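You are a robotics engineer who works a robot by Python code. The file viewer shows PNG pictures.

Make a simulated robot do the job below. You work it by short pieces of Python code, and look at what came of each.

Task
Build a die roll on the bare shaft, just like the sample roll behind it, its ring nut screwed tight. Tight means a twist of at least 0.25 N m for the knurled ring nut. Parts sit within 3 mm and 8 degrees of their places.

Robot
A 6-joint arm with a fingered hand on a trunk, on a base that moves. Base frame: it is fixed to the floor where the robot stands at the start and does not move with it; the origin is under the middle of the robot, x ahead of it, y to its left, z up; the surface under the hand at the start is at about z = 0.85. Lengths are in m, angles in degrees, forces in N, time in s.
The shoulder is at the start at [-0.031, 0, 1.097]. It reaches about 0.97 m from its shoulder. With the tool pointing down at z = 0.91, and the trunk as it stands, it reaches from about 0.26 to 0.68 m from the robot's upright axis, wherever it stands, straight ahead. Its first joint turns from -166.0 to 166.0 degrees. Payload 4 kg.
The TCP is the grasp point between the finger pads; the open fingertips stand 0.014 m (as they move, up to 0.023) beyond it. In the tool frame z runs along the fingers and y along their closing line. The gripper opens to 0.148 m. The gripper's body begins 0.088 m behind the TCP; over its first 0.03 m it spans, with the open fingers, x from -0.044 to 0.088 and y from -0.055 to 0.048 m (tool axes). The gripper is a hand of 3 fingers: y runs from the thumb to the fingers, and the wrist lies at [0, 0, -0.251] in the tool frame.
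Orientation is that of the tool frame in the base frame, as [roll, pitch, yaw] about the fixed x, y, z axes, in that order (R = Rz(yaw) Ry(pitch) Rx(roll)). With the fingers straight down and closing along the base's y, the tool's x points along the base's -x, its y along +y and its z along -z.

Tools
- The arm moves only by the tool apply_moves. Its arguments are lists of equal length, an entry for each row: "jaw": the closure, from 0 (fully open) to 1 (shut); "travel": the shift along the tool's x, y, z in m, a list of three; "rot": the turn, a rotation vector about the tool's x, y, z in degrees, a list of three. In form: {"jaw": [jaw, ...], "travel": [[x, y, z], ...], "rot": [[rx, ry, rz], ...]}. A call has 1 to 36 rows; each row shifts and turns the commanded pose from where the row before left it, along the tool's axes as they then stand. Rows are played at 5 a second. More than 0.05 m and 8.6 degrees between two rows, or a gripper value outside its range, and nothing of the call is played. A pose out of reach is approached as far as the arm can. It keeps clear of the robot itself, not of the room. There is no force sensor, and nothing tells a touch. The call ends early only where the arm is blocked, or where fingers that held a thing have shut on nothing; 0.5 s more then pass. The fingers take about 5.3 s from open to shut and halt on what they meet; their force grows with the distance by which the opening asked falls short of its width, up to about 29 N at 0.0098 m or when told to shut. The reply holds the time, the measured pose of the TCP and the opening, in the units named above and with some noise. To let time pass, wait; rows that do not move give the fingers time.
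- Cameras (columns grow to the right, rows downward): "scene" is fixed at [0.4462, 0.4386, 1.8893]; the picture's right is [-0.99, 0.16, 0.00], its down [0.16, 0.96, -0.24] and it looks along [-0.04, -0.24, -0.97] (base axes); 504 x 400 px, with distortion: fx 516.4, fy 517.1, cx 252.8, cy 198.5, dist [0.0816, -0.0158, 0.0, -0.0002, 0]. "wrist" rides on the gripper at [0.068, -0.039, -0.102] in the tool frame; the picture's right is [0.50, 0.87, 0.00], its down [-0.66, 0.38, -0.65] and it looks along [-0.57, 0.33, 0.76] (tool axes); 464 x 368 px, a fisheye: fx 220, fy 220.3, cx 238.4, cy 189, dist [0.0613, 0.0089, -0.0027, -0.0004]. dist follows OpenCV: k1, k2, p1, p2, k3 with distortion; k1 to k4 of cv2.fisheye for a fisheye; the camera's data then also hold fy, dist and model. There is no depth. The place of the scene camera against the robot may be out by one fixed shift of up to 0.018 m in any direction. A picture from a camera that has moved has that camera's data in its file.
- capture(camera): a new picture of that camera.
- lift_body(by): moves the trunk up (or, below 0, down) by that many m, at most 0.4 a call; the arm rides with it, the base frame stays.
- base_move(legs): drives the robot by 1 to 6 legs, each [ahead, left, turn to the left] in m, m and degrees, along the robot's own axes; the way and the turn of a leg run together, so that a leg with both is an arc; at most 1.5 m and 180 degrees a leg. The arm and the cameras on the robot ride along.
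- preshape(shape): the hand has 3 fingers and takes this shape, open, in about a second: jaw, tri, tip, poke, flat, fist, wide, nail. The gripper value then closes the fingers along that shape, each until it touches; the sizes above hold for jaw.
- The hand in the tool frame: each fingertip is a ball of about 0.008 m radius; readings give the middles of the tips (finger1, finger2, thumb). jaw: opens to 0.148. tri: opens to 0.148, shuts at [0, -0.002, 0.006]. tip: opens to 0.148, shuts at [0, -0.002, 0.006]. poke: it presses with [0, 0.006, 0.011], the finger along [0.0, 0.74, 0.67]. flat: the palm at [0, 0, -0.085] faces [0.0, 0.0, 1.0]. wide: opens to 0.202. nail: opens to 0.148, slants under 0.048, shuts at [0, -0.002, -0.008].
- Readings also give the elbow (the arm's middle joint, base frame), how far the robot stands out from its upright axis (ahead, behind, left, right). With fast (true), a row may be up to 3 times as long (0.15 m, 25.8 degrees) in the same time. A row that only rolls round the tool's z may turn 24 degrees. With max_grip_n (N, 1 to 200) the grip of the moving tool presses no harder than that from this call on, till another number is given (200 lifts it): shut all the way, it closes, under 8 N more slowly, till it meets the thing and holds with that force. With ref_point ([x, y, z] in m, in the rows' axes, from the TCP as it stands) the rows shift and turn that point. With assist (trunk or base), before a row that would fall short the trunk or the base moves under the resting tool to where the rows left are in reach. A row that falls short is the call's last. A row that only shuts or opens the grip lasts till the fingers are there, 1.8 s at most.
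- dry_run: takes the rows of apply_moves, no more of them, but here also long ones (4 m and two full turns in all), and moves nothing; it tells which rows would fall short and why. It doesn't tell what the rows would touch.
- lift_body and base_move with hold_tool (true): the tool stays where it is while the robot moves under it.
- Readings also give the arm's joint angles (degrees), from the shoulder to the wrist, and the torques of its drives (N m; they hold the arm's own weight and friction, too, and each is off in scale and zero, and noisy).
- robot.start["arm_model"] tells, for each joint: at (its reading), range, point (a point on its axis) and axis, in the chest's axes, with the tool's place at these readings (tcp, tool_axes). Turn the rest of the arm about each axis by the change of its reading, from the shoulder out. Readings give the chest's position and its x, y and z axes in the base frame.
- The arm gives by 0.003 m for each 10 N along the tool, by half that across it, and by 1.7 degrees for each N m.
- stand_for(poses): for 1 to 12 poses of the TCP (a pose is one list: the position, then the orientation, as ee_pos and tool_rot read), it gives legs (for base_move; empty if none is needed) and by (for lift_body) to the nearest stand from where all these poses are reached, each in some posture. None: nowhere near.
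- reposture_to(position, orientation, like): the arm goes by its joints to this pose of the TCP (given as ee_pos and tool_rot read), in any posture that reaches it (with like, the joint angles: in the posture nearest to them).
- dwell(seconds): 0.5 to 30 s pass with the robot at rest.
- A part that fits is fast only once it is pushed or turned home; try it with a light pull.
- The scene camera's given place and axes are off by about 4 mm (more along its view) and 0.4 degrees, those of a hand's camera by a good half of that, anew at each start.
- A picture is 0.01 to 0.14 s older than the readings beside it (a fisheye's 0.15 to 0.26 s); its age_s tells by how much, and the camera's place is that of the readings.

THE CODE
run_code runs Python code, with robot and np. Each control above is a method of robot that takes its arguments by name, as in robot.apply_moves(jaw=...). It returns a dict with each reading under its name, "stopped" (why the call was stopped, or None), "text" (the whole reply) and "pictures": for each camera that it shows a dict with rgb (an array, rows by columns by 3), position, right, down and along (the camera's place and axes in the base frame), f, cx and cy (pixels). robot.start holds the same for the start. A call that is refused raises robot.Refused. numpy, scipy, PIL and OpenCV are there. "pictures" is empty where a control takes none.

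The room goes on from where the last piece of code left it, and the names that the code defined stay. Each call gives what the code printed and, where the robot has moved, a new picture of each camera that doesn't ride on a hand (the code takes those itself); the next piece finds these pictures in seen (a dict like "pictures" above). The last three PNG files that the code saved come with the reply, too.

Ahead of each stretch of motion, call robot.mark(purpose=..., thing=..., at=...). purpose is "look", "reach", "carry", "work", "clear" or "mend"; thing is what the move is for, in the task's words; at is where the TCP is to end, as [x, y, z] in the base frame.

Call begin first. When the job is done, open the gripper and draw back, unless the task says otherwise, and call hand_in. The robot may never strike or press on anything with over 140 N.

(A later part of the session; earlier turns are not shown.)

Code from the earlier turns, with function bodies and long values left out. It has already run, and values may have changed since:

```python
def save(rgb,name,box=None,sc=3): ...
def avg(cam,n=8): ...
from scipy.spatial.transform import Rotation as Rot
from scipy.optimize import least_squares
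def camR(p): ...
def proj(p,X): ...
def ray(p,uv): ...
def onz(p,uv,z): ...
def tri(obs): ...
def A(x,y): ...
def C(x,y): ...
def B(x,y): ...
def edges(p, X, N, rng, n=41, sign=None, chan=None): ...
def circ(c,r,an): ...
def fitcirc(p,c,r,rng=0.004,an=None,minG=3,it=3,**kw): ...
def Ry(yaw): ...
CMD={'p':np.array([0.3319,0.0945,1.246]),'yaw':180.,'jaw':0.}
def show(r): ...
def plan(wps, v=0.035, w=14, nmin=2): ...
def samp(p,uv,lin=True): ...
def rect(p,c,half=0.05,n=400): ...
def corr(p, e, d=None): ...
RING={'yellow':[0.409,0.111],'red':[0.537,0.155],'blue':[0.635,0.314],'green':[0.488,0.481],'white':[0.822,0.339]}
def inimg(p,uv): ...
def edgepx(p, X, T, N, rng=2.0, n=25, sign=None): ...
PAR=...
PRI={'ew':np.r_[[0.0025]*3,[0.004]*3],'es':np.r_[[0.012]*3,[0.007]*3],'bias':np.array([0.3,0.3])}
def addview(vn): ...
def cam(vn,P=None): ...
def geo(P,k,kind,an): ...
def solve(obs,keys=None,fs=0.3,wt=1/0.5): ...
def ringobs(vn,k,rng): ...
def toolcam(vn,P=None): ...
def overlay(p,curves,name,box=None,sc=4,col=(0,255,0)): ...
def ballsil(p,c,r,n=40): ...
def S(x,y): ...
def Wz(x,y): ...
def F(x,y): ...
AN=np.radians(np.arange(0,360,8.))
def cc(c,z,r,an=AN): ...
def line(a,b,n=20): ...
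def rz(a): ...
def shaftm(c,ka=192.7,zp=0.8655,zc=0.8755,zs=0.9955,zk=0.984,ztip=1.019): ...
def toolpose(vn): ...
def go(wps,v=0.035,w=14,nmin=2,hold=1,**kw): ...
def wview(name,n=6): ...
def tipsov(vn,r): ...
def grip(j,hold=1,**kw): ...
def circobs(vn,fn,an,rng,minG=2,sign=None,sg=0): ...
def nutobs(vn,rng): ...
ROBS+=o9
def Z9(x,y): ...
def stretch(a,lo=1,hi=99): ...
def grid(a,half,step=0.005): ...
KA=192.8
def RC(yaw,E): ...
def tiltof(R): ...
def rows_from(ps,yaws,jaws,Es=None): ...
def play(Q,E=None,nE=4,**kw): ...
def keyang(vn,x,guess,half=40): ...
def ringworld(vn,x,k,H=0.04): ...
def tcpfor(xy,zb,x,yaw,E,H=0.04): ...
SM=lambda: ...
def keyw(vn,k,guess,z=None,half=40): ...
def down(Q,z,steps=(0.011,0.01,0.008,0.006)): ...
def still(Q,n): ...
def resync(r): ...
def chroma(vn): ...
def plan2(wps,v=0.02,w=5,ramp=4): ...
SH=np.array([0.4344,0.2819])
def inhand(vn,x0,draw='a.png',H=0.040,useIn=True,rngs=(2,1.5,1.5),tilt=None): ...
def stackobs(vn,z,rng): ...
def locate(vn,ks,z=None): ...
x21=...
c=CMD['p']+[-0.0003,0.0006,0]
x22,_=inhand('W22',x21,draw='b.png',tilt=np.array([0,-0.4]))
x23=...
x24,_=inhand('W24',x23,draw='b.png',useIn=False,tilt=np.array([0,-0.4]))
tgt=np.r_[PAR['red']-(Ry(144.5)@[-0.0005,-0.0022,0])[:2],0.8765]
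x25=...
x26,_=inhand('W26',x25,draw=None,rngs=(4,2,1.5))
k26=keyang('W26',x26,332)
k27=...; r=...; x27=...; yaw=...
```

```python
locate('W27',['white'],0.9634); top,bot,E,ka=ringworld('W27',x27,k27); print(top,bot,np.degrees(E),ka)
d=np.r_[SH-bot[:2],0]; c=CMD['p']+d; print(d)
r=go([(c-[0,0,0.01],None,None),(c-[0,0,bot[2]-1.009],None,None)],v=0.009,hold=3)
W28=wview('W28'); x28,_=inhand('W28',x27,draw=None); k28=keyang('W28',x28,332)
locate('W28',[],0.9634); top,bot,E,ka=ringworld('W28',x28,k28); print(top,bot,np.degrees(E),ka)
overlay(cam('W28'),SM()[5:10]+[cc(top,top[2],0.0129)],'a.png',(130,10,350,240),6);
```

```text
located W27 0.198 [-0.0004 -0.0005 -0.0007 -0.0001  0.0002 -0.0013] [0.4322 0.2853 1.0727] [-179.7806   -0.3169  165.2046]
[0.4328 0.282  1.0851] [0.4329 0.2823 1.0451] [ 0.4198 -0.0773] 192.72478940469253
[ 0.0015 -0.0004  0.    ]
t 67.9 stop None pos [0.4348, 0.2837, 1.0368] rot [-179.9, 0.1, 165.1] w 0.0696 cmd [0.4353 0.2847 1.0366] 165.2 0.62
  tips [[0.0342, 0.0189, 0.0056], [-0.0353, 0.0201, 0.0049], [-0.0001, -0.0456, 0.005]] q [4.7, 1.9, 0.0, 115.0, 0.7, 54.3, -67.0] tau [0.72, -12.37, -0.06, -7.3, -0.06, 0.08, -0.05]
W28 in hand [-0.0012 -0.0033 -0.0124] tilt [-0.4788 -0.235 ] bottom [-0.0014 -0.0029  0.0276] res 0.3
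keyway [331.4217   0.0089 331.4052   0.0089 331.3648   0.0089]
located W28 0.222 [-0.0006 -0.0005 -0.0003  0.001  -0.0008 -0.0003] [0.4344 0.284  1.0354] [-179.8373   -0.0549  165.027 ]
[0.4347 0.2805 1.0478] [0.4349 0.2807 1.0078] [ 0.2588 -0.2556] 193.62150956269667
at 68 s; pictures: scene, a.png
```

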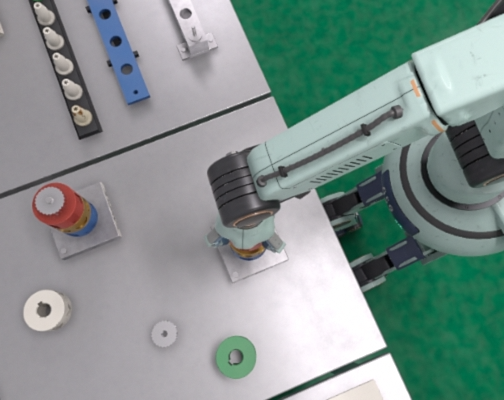

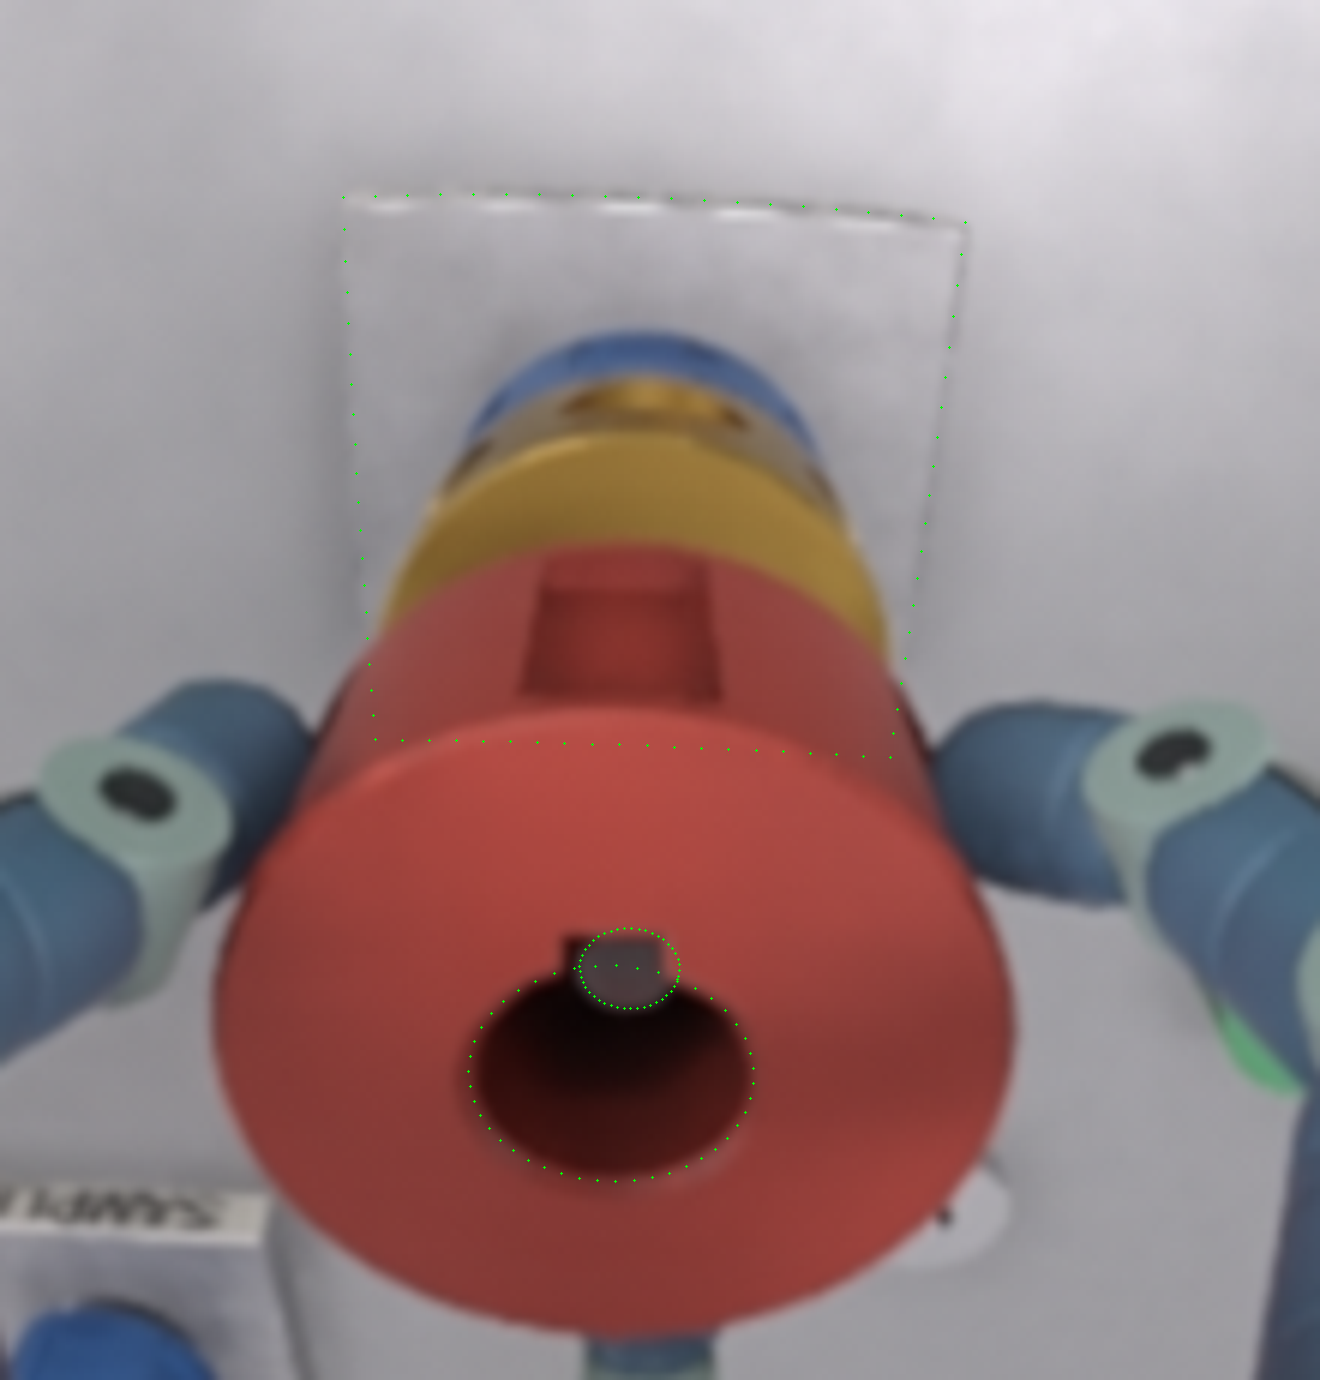

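```python
c=CMD['p']+[-0.0004,0.001,0]
r=go([(c-[0,0,0.002],None,None),(c-[0,0,0.024],None,None)],v=0.0045,hold=1)
W29=wview('W29'); x29,_=inhand('W29',x28,draw=None)
if abs(x29[2]-x28[2])<0.0015 and r['ee_pos'][2]<CMD['p'][2]+0.002 and r['joint torques'][1]<-11 and not r['stopped']:
    r=go([([c[0],c[1],0.9897],None,None)],v=0.006,hold=3)
    W30=wview('W30'); x30,_=inhand('W30',x29,useIn=False); print(ringworld('W30',x30,332))
```

```text
t 69.8 stop None pos [0.4344, 0.2856, 1.013] rot [-179.9, 0.1, 165.1] w 0.0696 cmd [0.4349 0.2857 1.0126] 165.2 0.62
  tips [[0.0342, 0.0189, 0.0056], [-0.0336, 0.0191, 0.0059], [-0.0001, -0.0456, 0.0055]] q [4.4, 3.7, 0.0, 117.0, 0.7, 50.4, -66.8] tau [0.79, -12.37, -0.05, -6.79, 0.09, 0.0, -0.07]
W29 in hand [-0.0013 -0.0035 -0.0125] tilt [-0.3481 -0.2177] bottom [-0.0014 -0.0032  0.0275] res 0.23
t 71.5 stop None pos [0.4336, 0.2839, 0.9948] rot [-179.8, 0.2, 165.1] w 0.0696 cmd [0.4349 0.2857 0.9897] 165.2 0.62
  tips [[0.0342, 0.0189, 0.0056], [-0.0347, 0.0178, 0.0044], [-0.0001, -0.0456, 0.0055]] q [4.3, 5.5, 0.0, 118.3, 0.6, 47.3, -66.6] tau [0.7, -9.0, -0.02, -4.25, -0.03, -0.03, -0.04]
W30 in hand [-0.0012 -0.0036 -0.0132] tilt [-0.4426  0.0015] bottom [-0.0012 -0.0033  0.0268] res 0.13
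(array([0.4351, 0.2819, 1.0059]), array([0.4352, 0.282 , 0.9659]), array([ 0.0028, -0.0023]), np.float64(193.10549326447486))
at 72 s; pictures: scene, a.png
```

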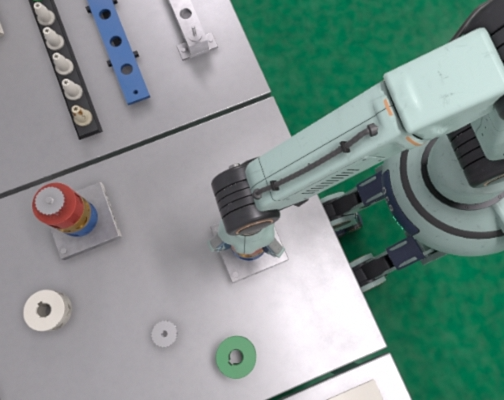

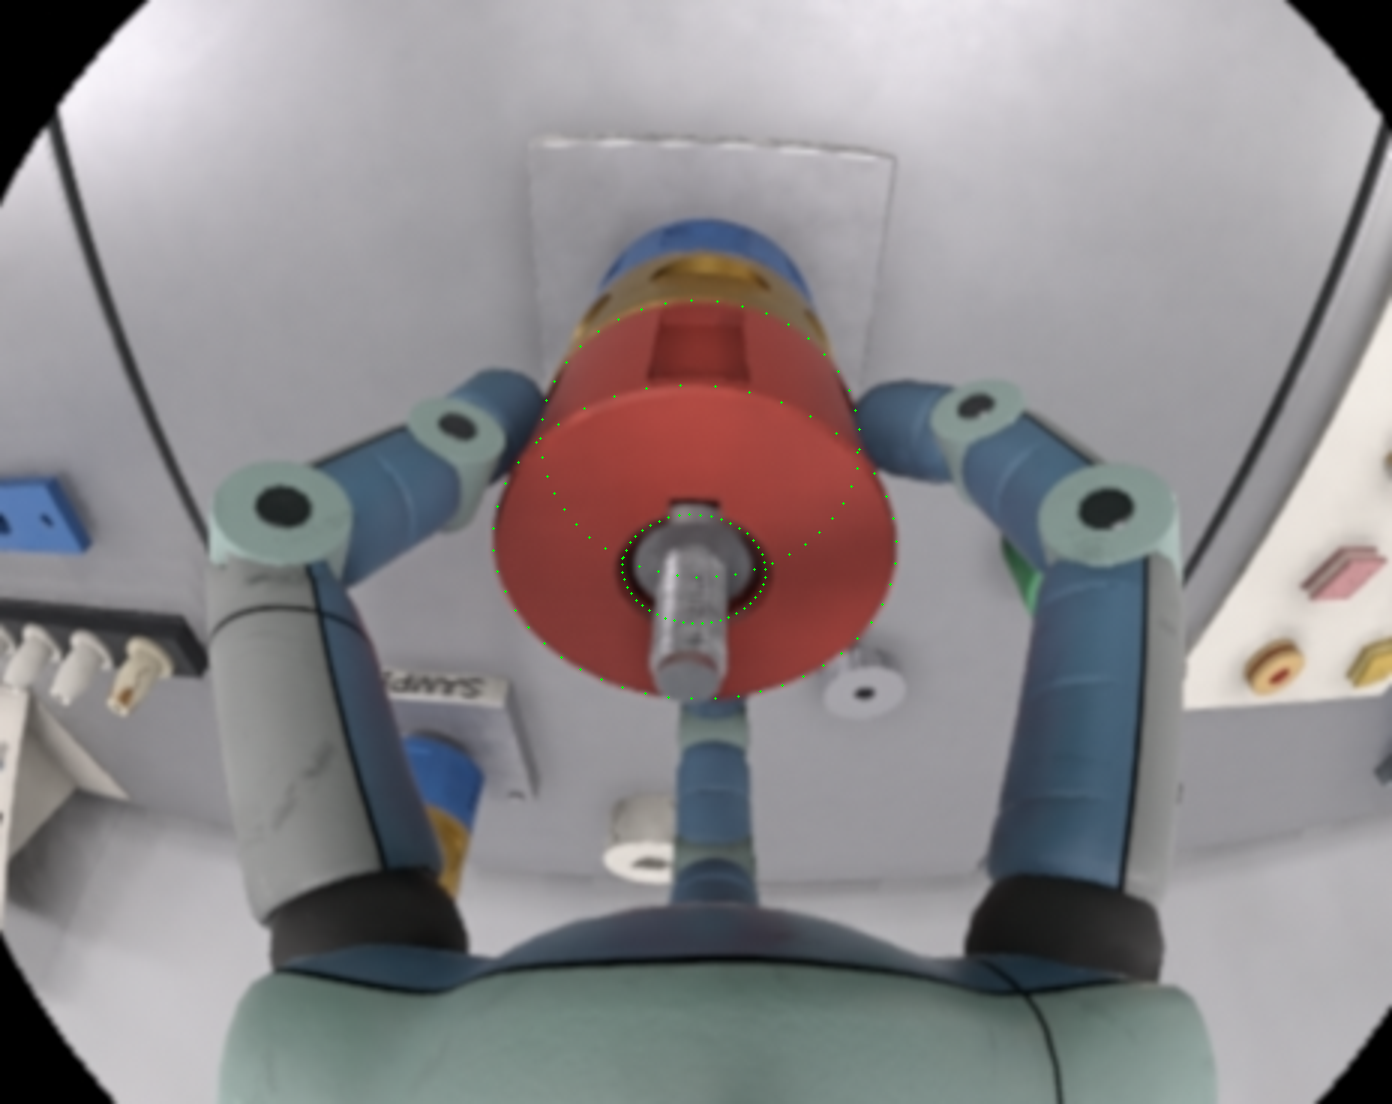

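```python
robot.mark(purpose='clear',thing='red ring',at=[0.435,0.285,1.06])
Q=np.array([np.r_[CMD['p']+[0,0,dz],CMD['yaw'],j] for dz,j in((0.002,0.55),(0.0035,0.42),(0.0035,0.40))]); r=play(still(Q,1))
W31=wview('W31'); x31,_=inhand('W31',x30,draw='b.png',useIn=False); print(ringworld('W31',x31,332))
tgt=np.r_[PAR['nut'][:2]-(Ry(215)@[0,-0.0022,0])[:2],0.895]
if r['width']>0.082:
    Q=plan([([0.436,0.286,1.058],172,0.40),([0.52,0.35,1.06],188,0.40),(tgt+[-0.015,-0.01,0.085],208,0.40),(tgt,215,0.40)]); print(Q)
    robot.mark(purpose='reach',thing='ring nut',at=[tgt[0],tgt[1],0.865])
    r=play(still(Q,3),max_grip_n=7.5)
    W32=wview('W32')
    overlay(cam('W32'),[cc(PAR['nut'],PAR['nut'][2],r_) for r_ in PAR['nr']]+[cc(PAR['nut'],0.8495,0.0235)],'a.png',(130,50,350,240),6);
```

```text
t 72.9 stop None pos [0.4339, 0.2841, 0.9946] rot [-179.9, 0.1, 165.1] w 0.0885 cmd [0.4349 0.2857 0.9932] 165.2 0.4
  tips [[0.0451, 0.0261, 0.0058], [-0.0449, 0.0267, 0.0063], [0.0001, -0.052, 0.0058]] q [4.3, 5.5, 0.0, 118.3, 0.7, 47.3, -66.8] tau [0.73, -12.2, -0.11, -6.26, -0.07, 0.05, -0.05]
W31 in hand [-0.0009 -0.0038 -0.0136] tilt [-0.2096 -0.1262] bottom [-0.001  -0.0036  0.0264] res 0.15
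(array([0.4351, 0.2819, 1.0061]), array([0.4352, 0.2819, 0.9661]), array([-0.0005, -0.0023]), np.float64(193.11462010512267))
[[  0.435    0.2857   1.0123 166.4169   0.4   ]
 [  0.4354   0.2858   1.0455 169.2364   0.4   ]
 [  0.4379   0.2873   1.0584 173.347    0.4   ]
 [  0.4612   0.3049   1.0594 178.3556   0.4   ]
 [  0.4963   0.3317   1.0599 183.8275   0.4   ]
 [  0.5254   0.3542   1.0596 189.1658   0.4   ]
 [  0.5511   0.3746   1.0481 194.7328   0.4   ]
 [  0.5756   0.3942   1.0255 200.3367   0.4   ]
 [  0.5952   0.4096   0.998  205.3361   0.4   ]
 [  0.6064   0.4178   0.9708 209.162    0.4   ]
 [  0.6142   0.423    0.9391 212.2327   0.4   ]
 [  0.6179   0.4254   0.9102 214.2054   0.4   ]
 [  0.6184   0.4258   0.895  215.       0.4   ]]
t 76.2 stop None pos [0.6179, 0.4227, 0.8966] rot [-179.9, -0.3, -145.1] w 0.0888 cmd [0.6184 0.4258 0.895 ] 215.0 0.4
  tips [[0.0451, 0.0261, 0.0058], [-0.0449, 0.0267, 0.0063], [0.0001, -0.052, 0.0058]] q [-6.0, 41.9, 0.0, 72.8, -1.3, 56.7, -105.1] tau [0.34, -22.91, -0.06, -6.53, -0.07, -0.01, 0.0]
at 76 s; pictures: scene, b.png, a.png
```

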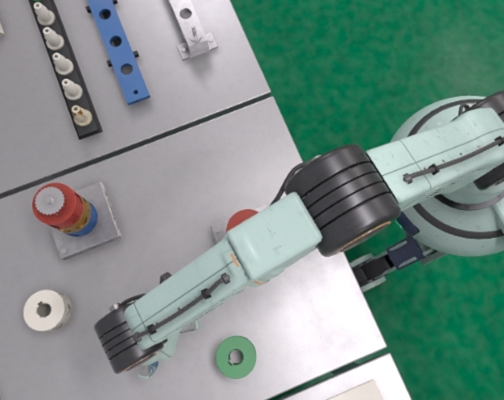

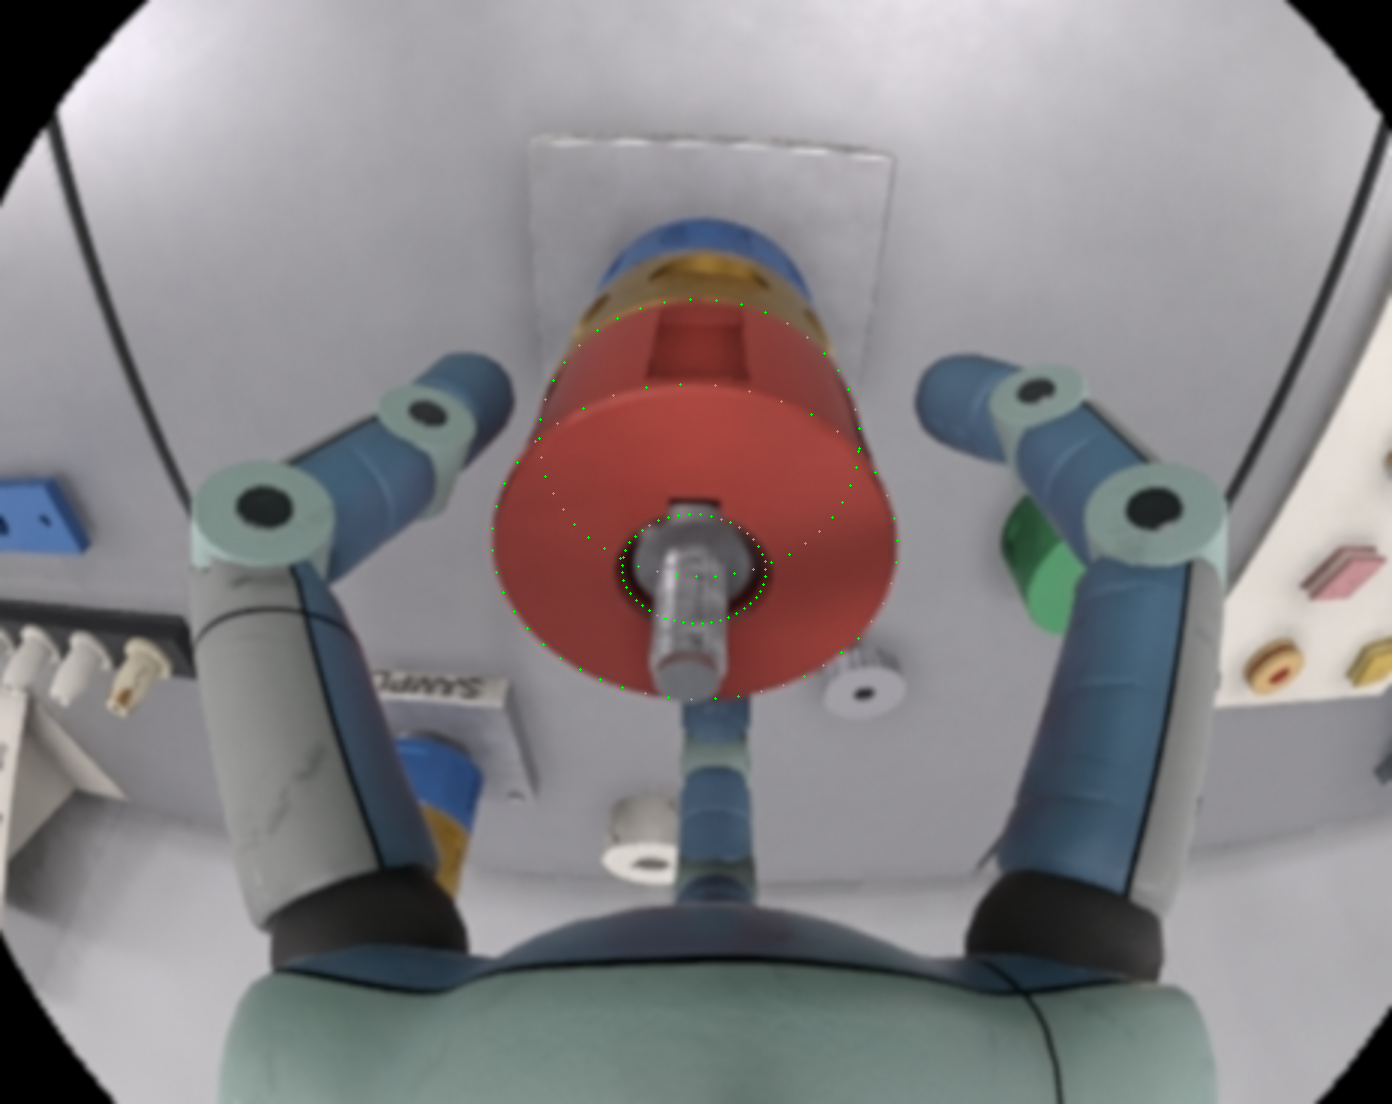

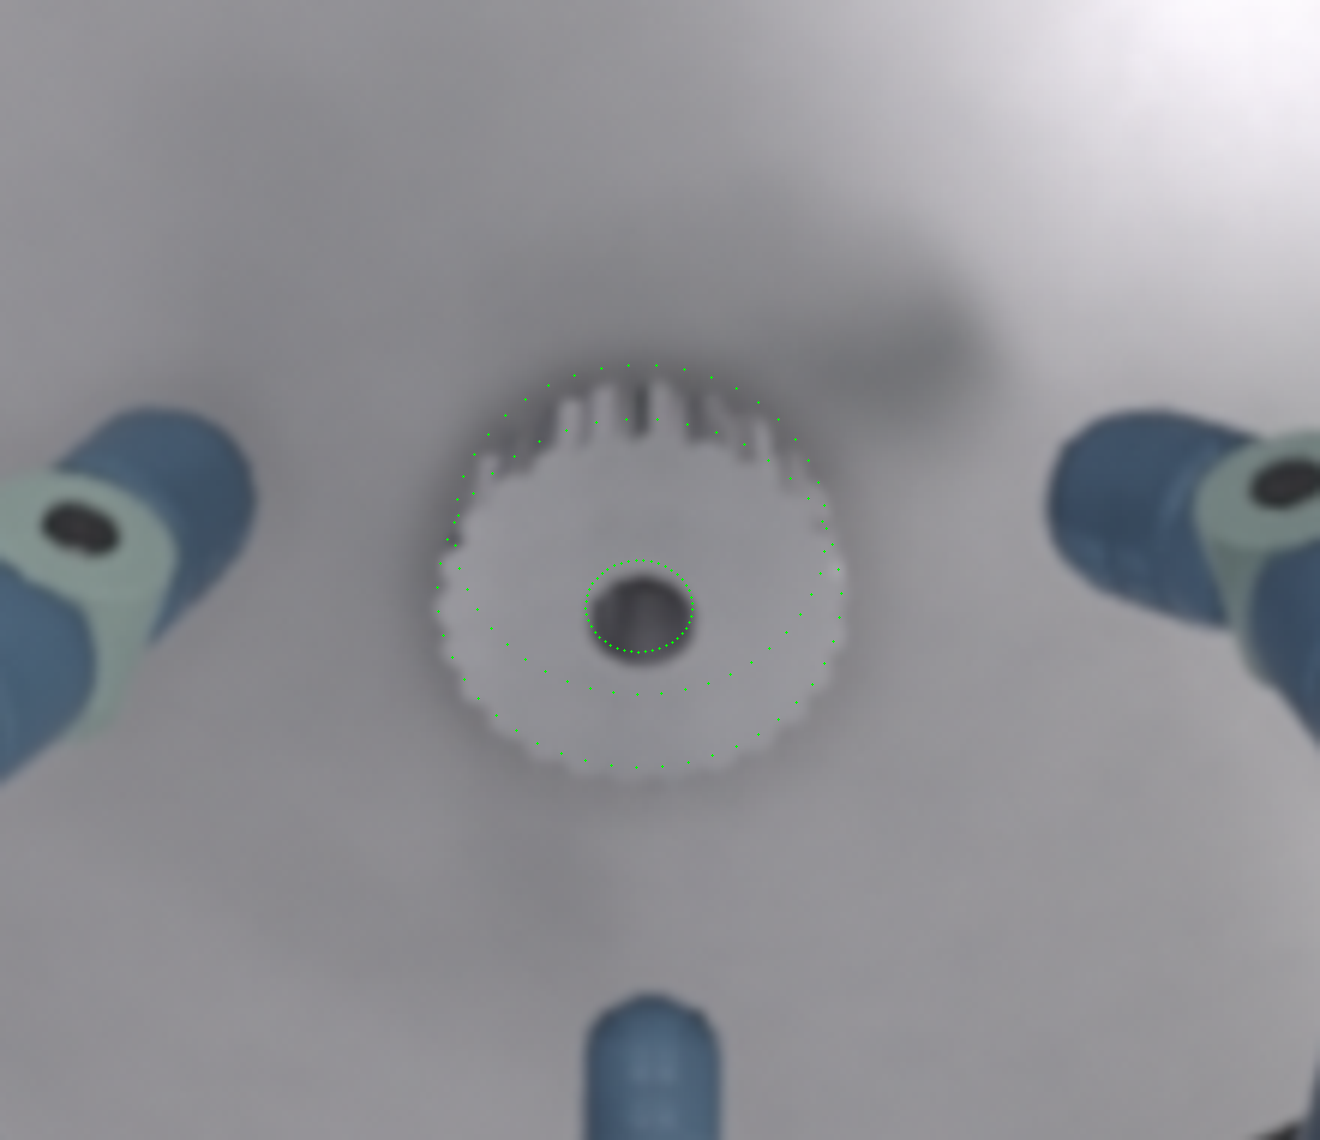

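```python
PARbak={k:v.copy() for k,v in PAR.items()}
for k in PRI:
    if k.startswith('dW') and PRI[k][0]<0.001: PRI[k][:3]=0.0008
keys=['ew','es','zt','z0','R','r','bias','blue2','nut','nr']+list(RING)+['d'+v for v in('W0','W1','W2','W3','W5','W6','W7','W8','W9','W32','W21','W13')]
for rng in(3,1.5):
    ex=nutobs('W32',rng)+nutobs('W21',rng)[:1]+nutobs('W13',rng)+ringobs('W21','green',rng)+ringobs('W21','white',rng)+ringobs('W13','yellow',rng)
    sd,rms=solve(ROBS+ex,keys)
for k in('ew','zt','z0','nut','nr','dW32'): print(k,PAR[k],sd[k])
tp,R=toolpose('W32'); print(tp,'nut in tool',R.T@(PAR['nut']-tp), PAR['nut']-tp)
overlay(cam('W32'),[cc(PAR['nut'],PAR['nut'][2],r_) for r_ in PAR['nr']]+[cc(PAR['nut'],PAR['z0'][0],0.024),geo(PAR,'green','out',AN)[0],geo(PAR,'white','out',AN)[0]],'a.png',sc=3.3);
overlay(cam('W8'),[cc(PAR['nut'],PAR['nut'][2],r_) for r_ in PAR['nr']]+[cc(PAR['nut'],PAR['z0'][0],0.024)],'b.png',(370,135,440,205),12);
```

```text
ew [-0.     -0.001  -0.0009 -0.0041  0.003  -0.0012] [0.0006 0.0007 0.0007 0.0009 0.0014 0.0018]
zt [0.8891] [0.001]
z0 [0.8497] [0.001]
nut [0.6195 0.4238 0.8659] [0.0007 0.0007 0.001 ]
nr [0.0062 0.0235] [0.0001 0.0001]
dW32 [-0.0003 -0.0013  0.      0.0007 -0.0002 -0.    ] [0.0005 0.0005 0.0006 0.0015 0.0015 0.0015]
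[0.6183 0.4232 0.8946] nut in tool [-0.0015 -0.0001  0.0286] [ 0.0012  0.0006 -0.0286]
at 76 s; pictures: a.png, b.png
```

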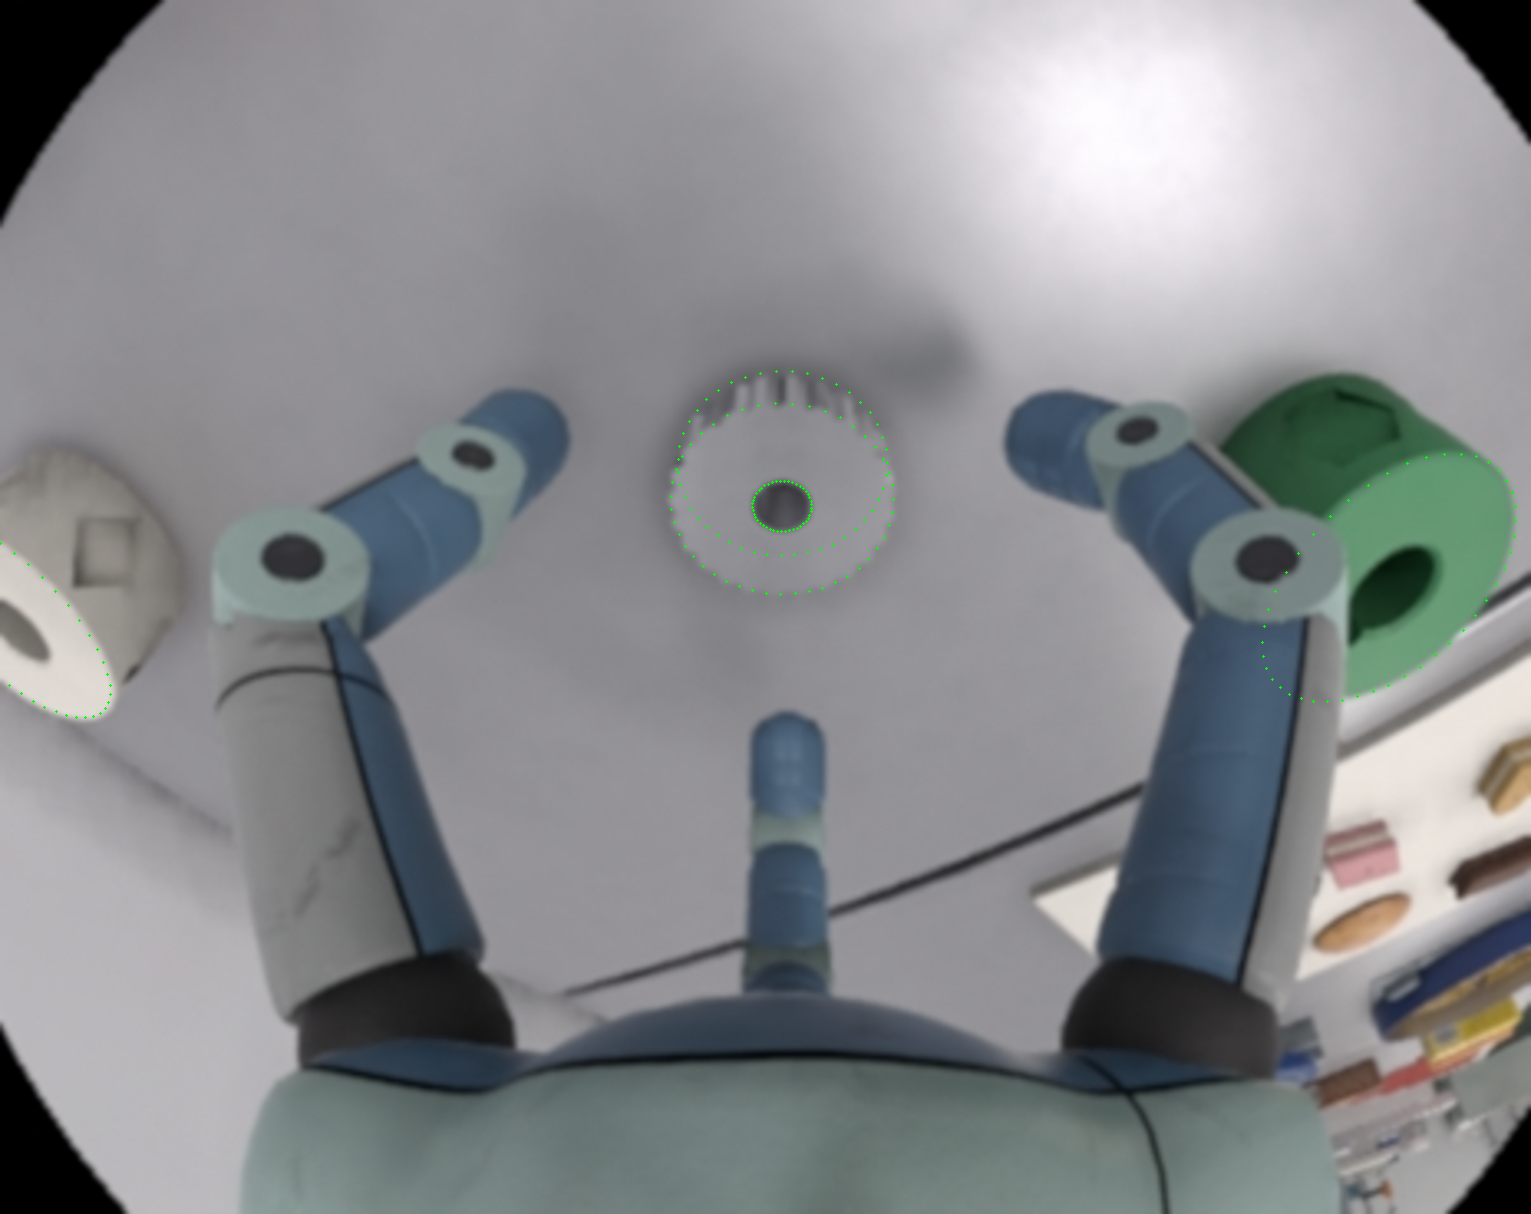

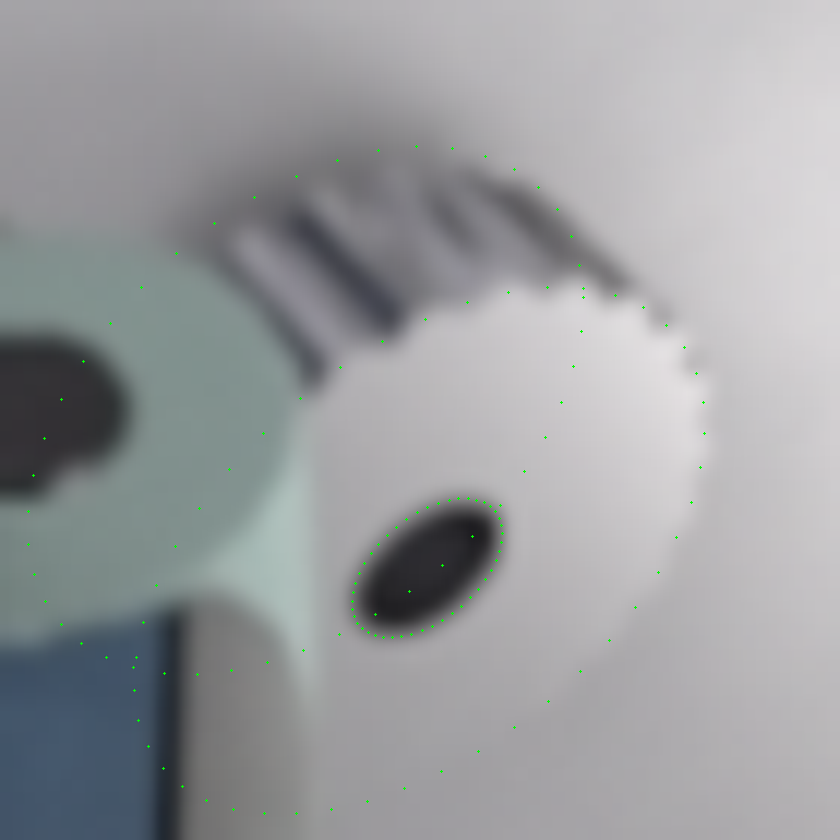

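```python
def nuthand(vn,x0,draw='a.png',rngs=(4,2,1.5),free=False,useIn=True):
    p=toolcam(vn); an=np.radians(np.arange(0,360,3.)); x=np.array(x0,float)
    def G(x,kind,a):
        R=Rot.from_rotvec([x[3],x[4],0]).as_matrix(); X,N=circ([0,0,0.016 if kind=='bot' else 0],PAR['nr'][0 if kind=='in' else 1],a)
        return X@R.T+x[:3],N@R.T
    for rng in rngs:
        ob=[]
        for kind in('out','in')[:1+useIn]:
            X,N=G(x,kind,an); T=np.cross([0,0,1.],N); face=((p['position']-X)*N).sum(1)
            uv,m,g=edgepx(p,X,T,N,rng,sign=1 if kind=='in' else None); ok=g>1.0
            if kind=='out': ok&=face<0.01
            ob.append((kind,an[ok],uv[ok],m[ok]))
        f=lambda x: np.concatenate([((proj(p,G(x,k,a)[0])-uv)*m).sum(1) for k,a,uv,m in ob]+[np.tile(np.degrees(x[3:]-np.array(x0[3:]))*(0.02 if free else 1),30)])
        s=least_squares(f,x,loss='soft_l1',f_scale=0.5,x_scale=[1e-3]*3+[1e-2]*2); x=s.x
    print(vn,'nut in hand',x[:3],'tilt',np.degrees(x[3:]),'res',np.median(np.abs(s.fun[:-60])).round(2))
    if draw: overlay(p,[G(x,k,AN)[0] for k in('out','in','bot')],draw,(150,85,330,235),7)
    return x
d=PAR['nut']-tp-R@[0,-0.0022,-0.0004]; print(d)
CMD['p']=np.array([0.6182,0.4231,0.8952]); tgt=CMD['p']+d
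r=go([(tgt+[0,0,0.012],None,0.46),(tgt,None,0.46)],v=0.007,hold=2)
W33=wview('W33'); n33=nuthand('W33',[0,-0.0022,-0.0004,0,0],draw='b.png')
if np.hypot(n33[0],n33[1]+0.0022)<0.0025 and abs(n33[2])<0.002:
    r=grip(0.8,hold=0,max_grip_n=6)
    r=grip(0.8,hold=1,max_grip_n=15)
    W34=wview('W34'); n34=nuthand('W34',n33)
```

```text
[-0.0001  0.0024 -0.029 ]
t 77.9 stop None pos [0.6184, 0.4279, 0.8656] rot [-179.8, -0.2, -145.1] w 0.0802 cmd [0.6181 0.4255 0.8662] 215.0 0.46
  tips [[0.0416, 0.0251, 0.0063], [-0.0427, 0.0239, 0.0061], [-0.0004, -0.0484, 0.006]] q [-6.4, 44.5, 0.0, 72.9, -1.4, 54.0, -104.7] tau [0.07, -22.83, -0.18, -6.79, -0.11, 0.08, 0.01]
W33 nut in hand [ 0.0009 -0.0034 -0.0005] tilt [ 0.0147 -0.0121] res 0.19
t 79.2 stop None pos [0.6185, 0.4278, 0.8652] rot [-179.8, -0.2, -145.1] w 0.0449 cmd [0.6181 0.4255 0.8662] 215.0 0.8
  tips [[0.0254, 0.0147, 0.0067], [-0.0254, 0.0138, 0.0048], [0.0003, -0.0291, 0.006]] q [-6.4, 44.5, 0.0, 73.0, -1.4, 53.9, -104.6] tau [0.03, -23.3, -0.12, -6.93, -0.04, -0.01, -0.01]
t 79.8 stop None pos [0.6191, 0.4273, 0.8659] rot [-179.8, -0.2, -145.1] w 0.0445 cmd [0.6181 0.4255 0.8662] 215.0 0.8
  tips [[0.0257, 0.0137, 0.005], [-0.0235, 0.0136, 0.0051], [0.0008, -0.0293, 0.0056]] q [-6.4, 44.5, 0.0, 73.0, -1.4, 53.9, -104.7] tau [0.45, -23.78, -0.05, -7.26, -0.03, 0.04, -0.08]
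W34 nut in hand [ 0.0006 -0.0003 -0.0015] tilt [-0.0251 -0.0004] res 0.21
at 80 s; pictures: scene, b.png, a.png
```

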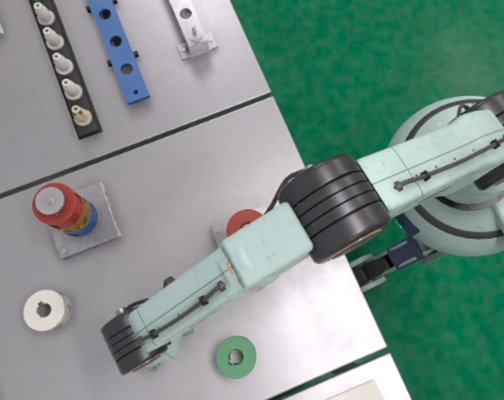

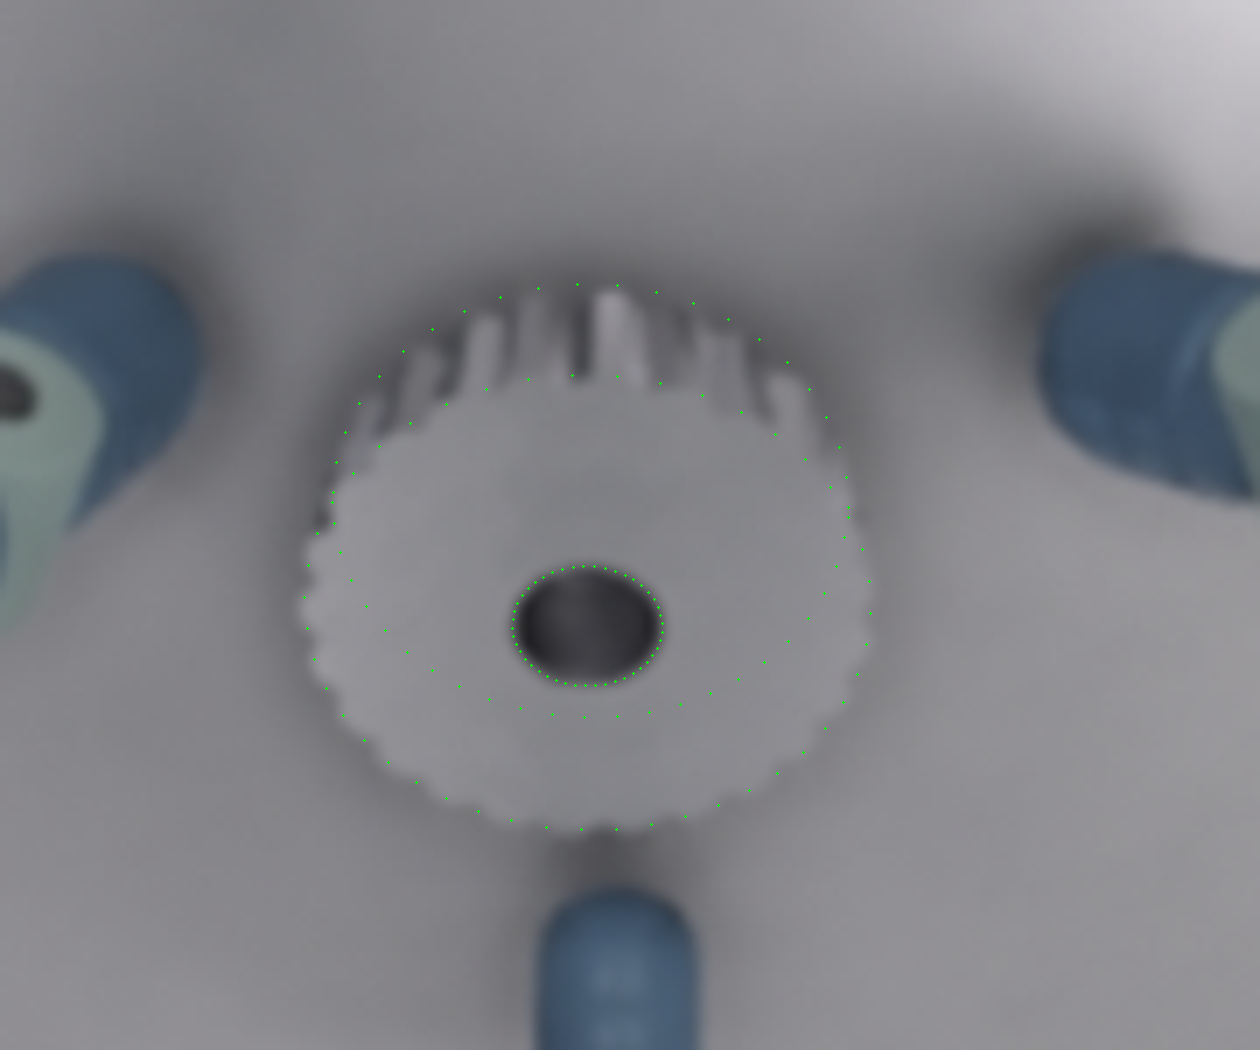

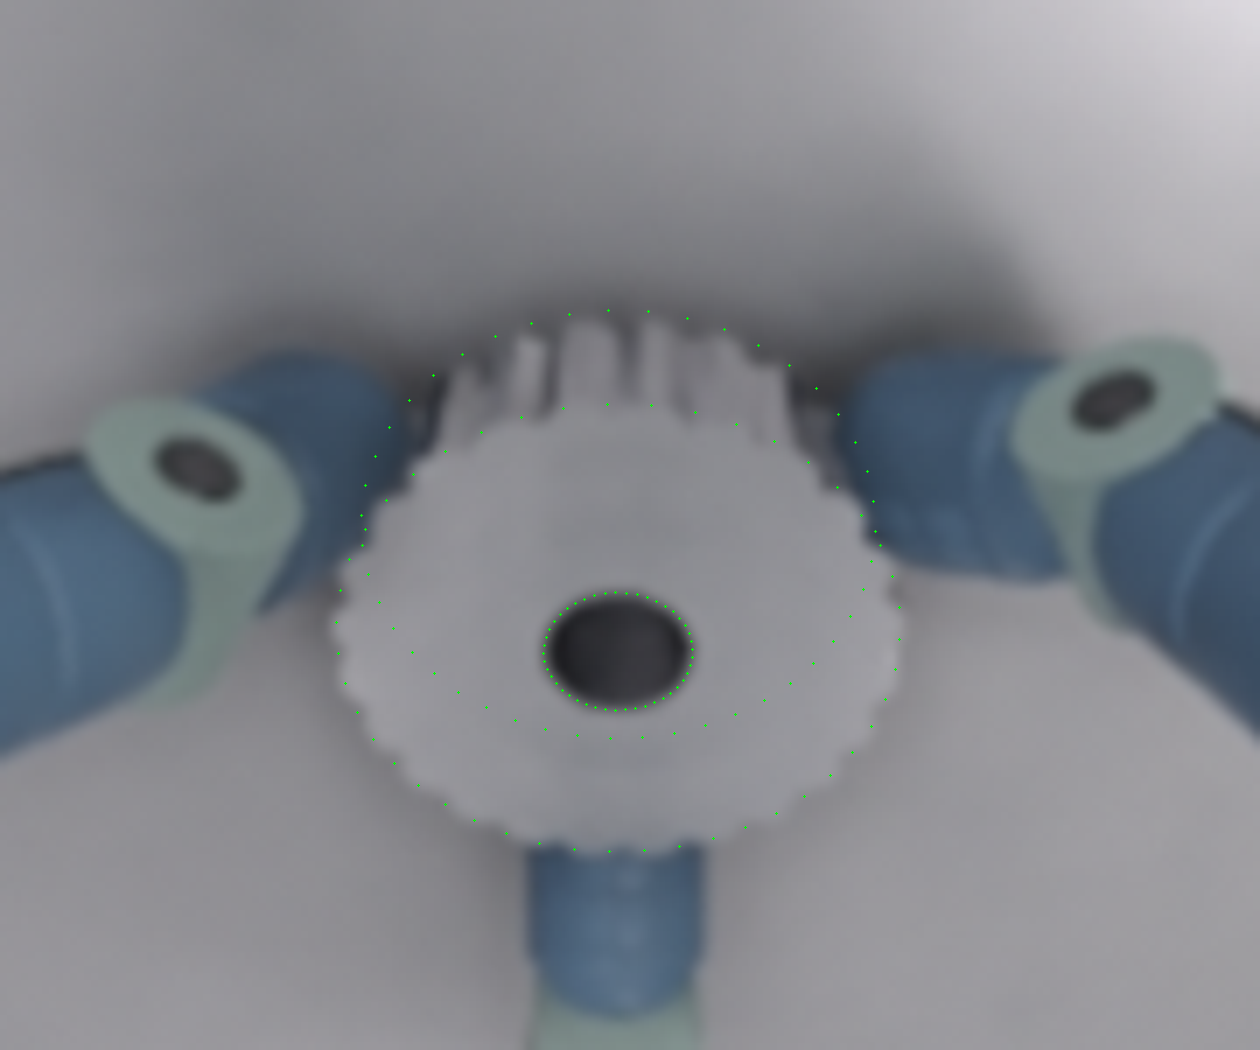

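```python
robot.mark(purpose='carry',thing='ring nut',at=[SH[0],SH[1],1.045])
CMD['p']=CMD['p']+[0.0003,0.001,0]
Q=plan2([([0.605,0.416,0.97],226,None),([0.52,0.35,1.07],248,None),([SH[0],SH[1],1.072],264,None)],v=0.032,w=6.5,ramp=3); print(len(Q))
r=play(still(Q,3))
W35=wview('W35'); n35=nuthand('W35',n34,draw=None)
# the stud against the red ring, from the picture at its release
x31,_=inhand('W31',x31,draw=None,useIn=False,tilt=np.array([-0.1,-0.1])); top31=ringworld('W31',x31,332)[0]; print(top31)
p=cam('W31')
for z,r0,an in((1.031,0.005,None),(1.0045,0.0108,np.radians(np.r_[60:160:4,230:330:4]))):
    print(z,fitcirc(p,np.r_[top31[:2],z],r0,0.0012,an=an,minG=1.5)[:2])
overlay(p,[cc(top31,top31[2],0.0365),cc(top31,1.0045,0.0108),cc(top31,1.0045,0.006),cc(top31,1.031,0.005),cc(top31,1.028,0.006)],'b.png',(195,160,270,240),12)
tp,R=toolpose('W35'); x=R.T@(top31-tp); x35,_=inhand('W35',np.r_[x,0,0],useIn=False,rngs=(3,2,1.5),tilt=np.array([0,0.]))
```

```text
14
t 83.3 stop None pos [0.4329, 0.2829, 1.075] rot [-180.0, -0.1, -95.9] w 0.0445 cmd [0.4344 0.2819 1.072 ] 264.0 0.8
  tips [[0.0257, 0.0137, 0.005], [-0.024, 0.014, 0.0055], [0.0008, -0.0293, 0.0056]] q [4.8, -1.0, 0.0, 111.7, 0.6, 60.5, -166.1] tau [0.63, -11.04, 0.0, -7.9, -0.14, 0.09, 0.0]
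W35 nut in hand [ 0.0009 -0.0007 -0.0019] tilt [-0.0596 -0.0298] res 0.18
W31 in hand [-0.0004 -0.004  -0.0138] tilt [-0.1546 -0.1194] bottom [-0.0005 -0.0039  0.0262] res 0.07
[0.4346 0.2818 1.0062]
1.031 (array([0.4351, 0.2815, 1.031 ]), np.float64(0.005020325427050476))
1.0045 (array([0.4348, 0.2815, 1.0045]), np.float64(0.010399221762873601))
W35 in hand [ 0.0012 -0.0002  0.0666] tilt [-0.0172 -0.0146] bottom [ 0.0012 -0.0002  0.1066] res 0.04
at 83 s; pictures: scene, b.png, a.png
```

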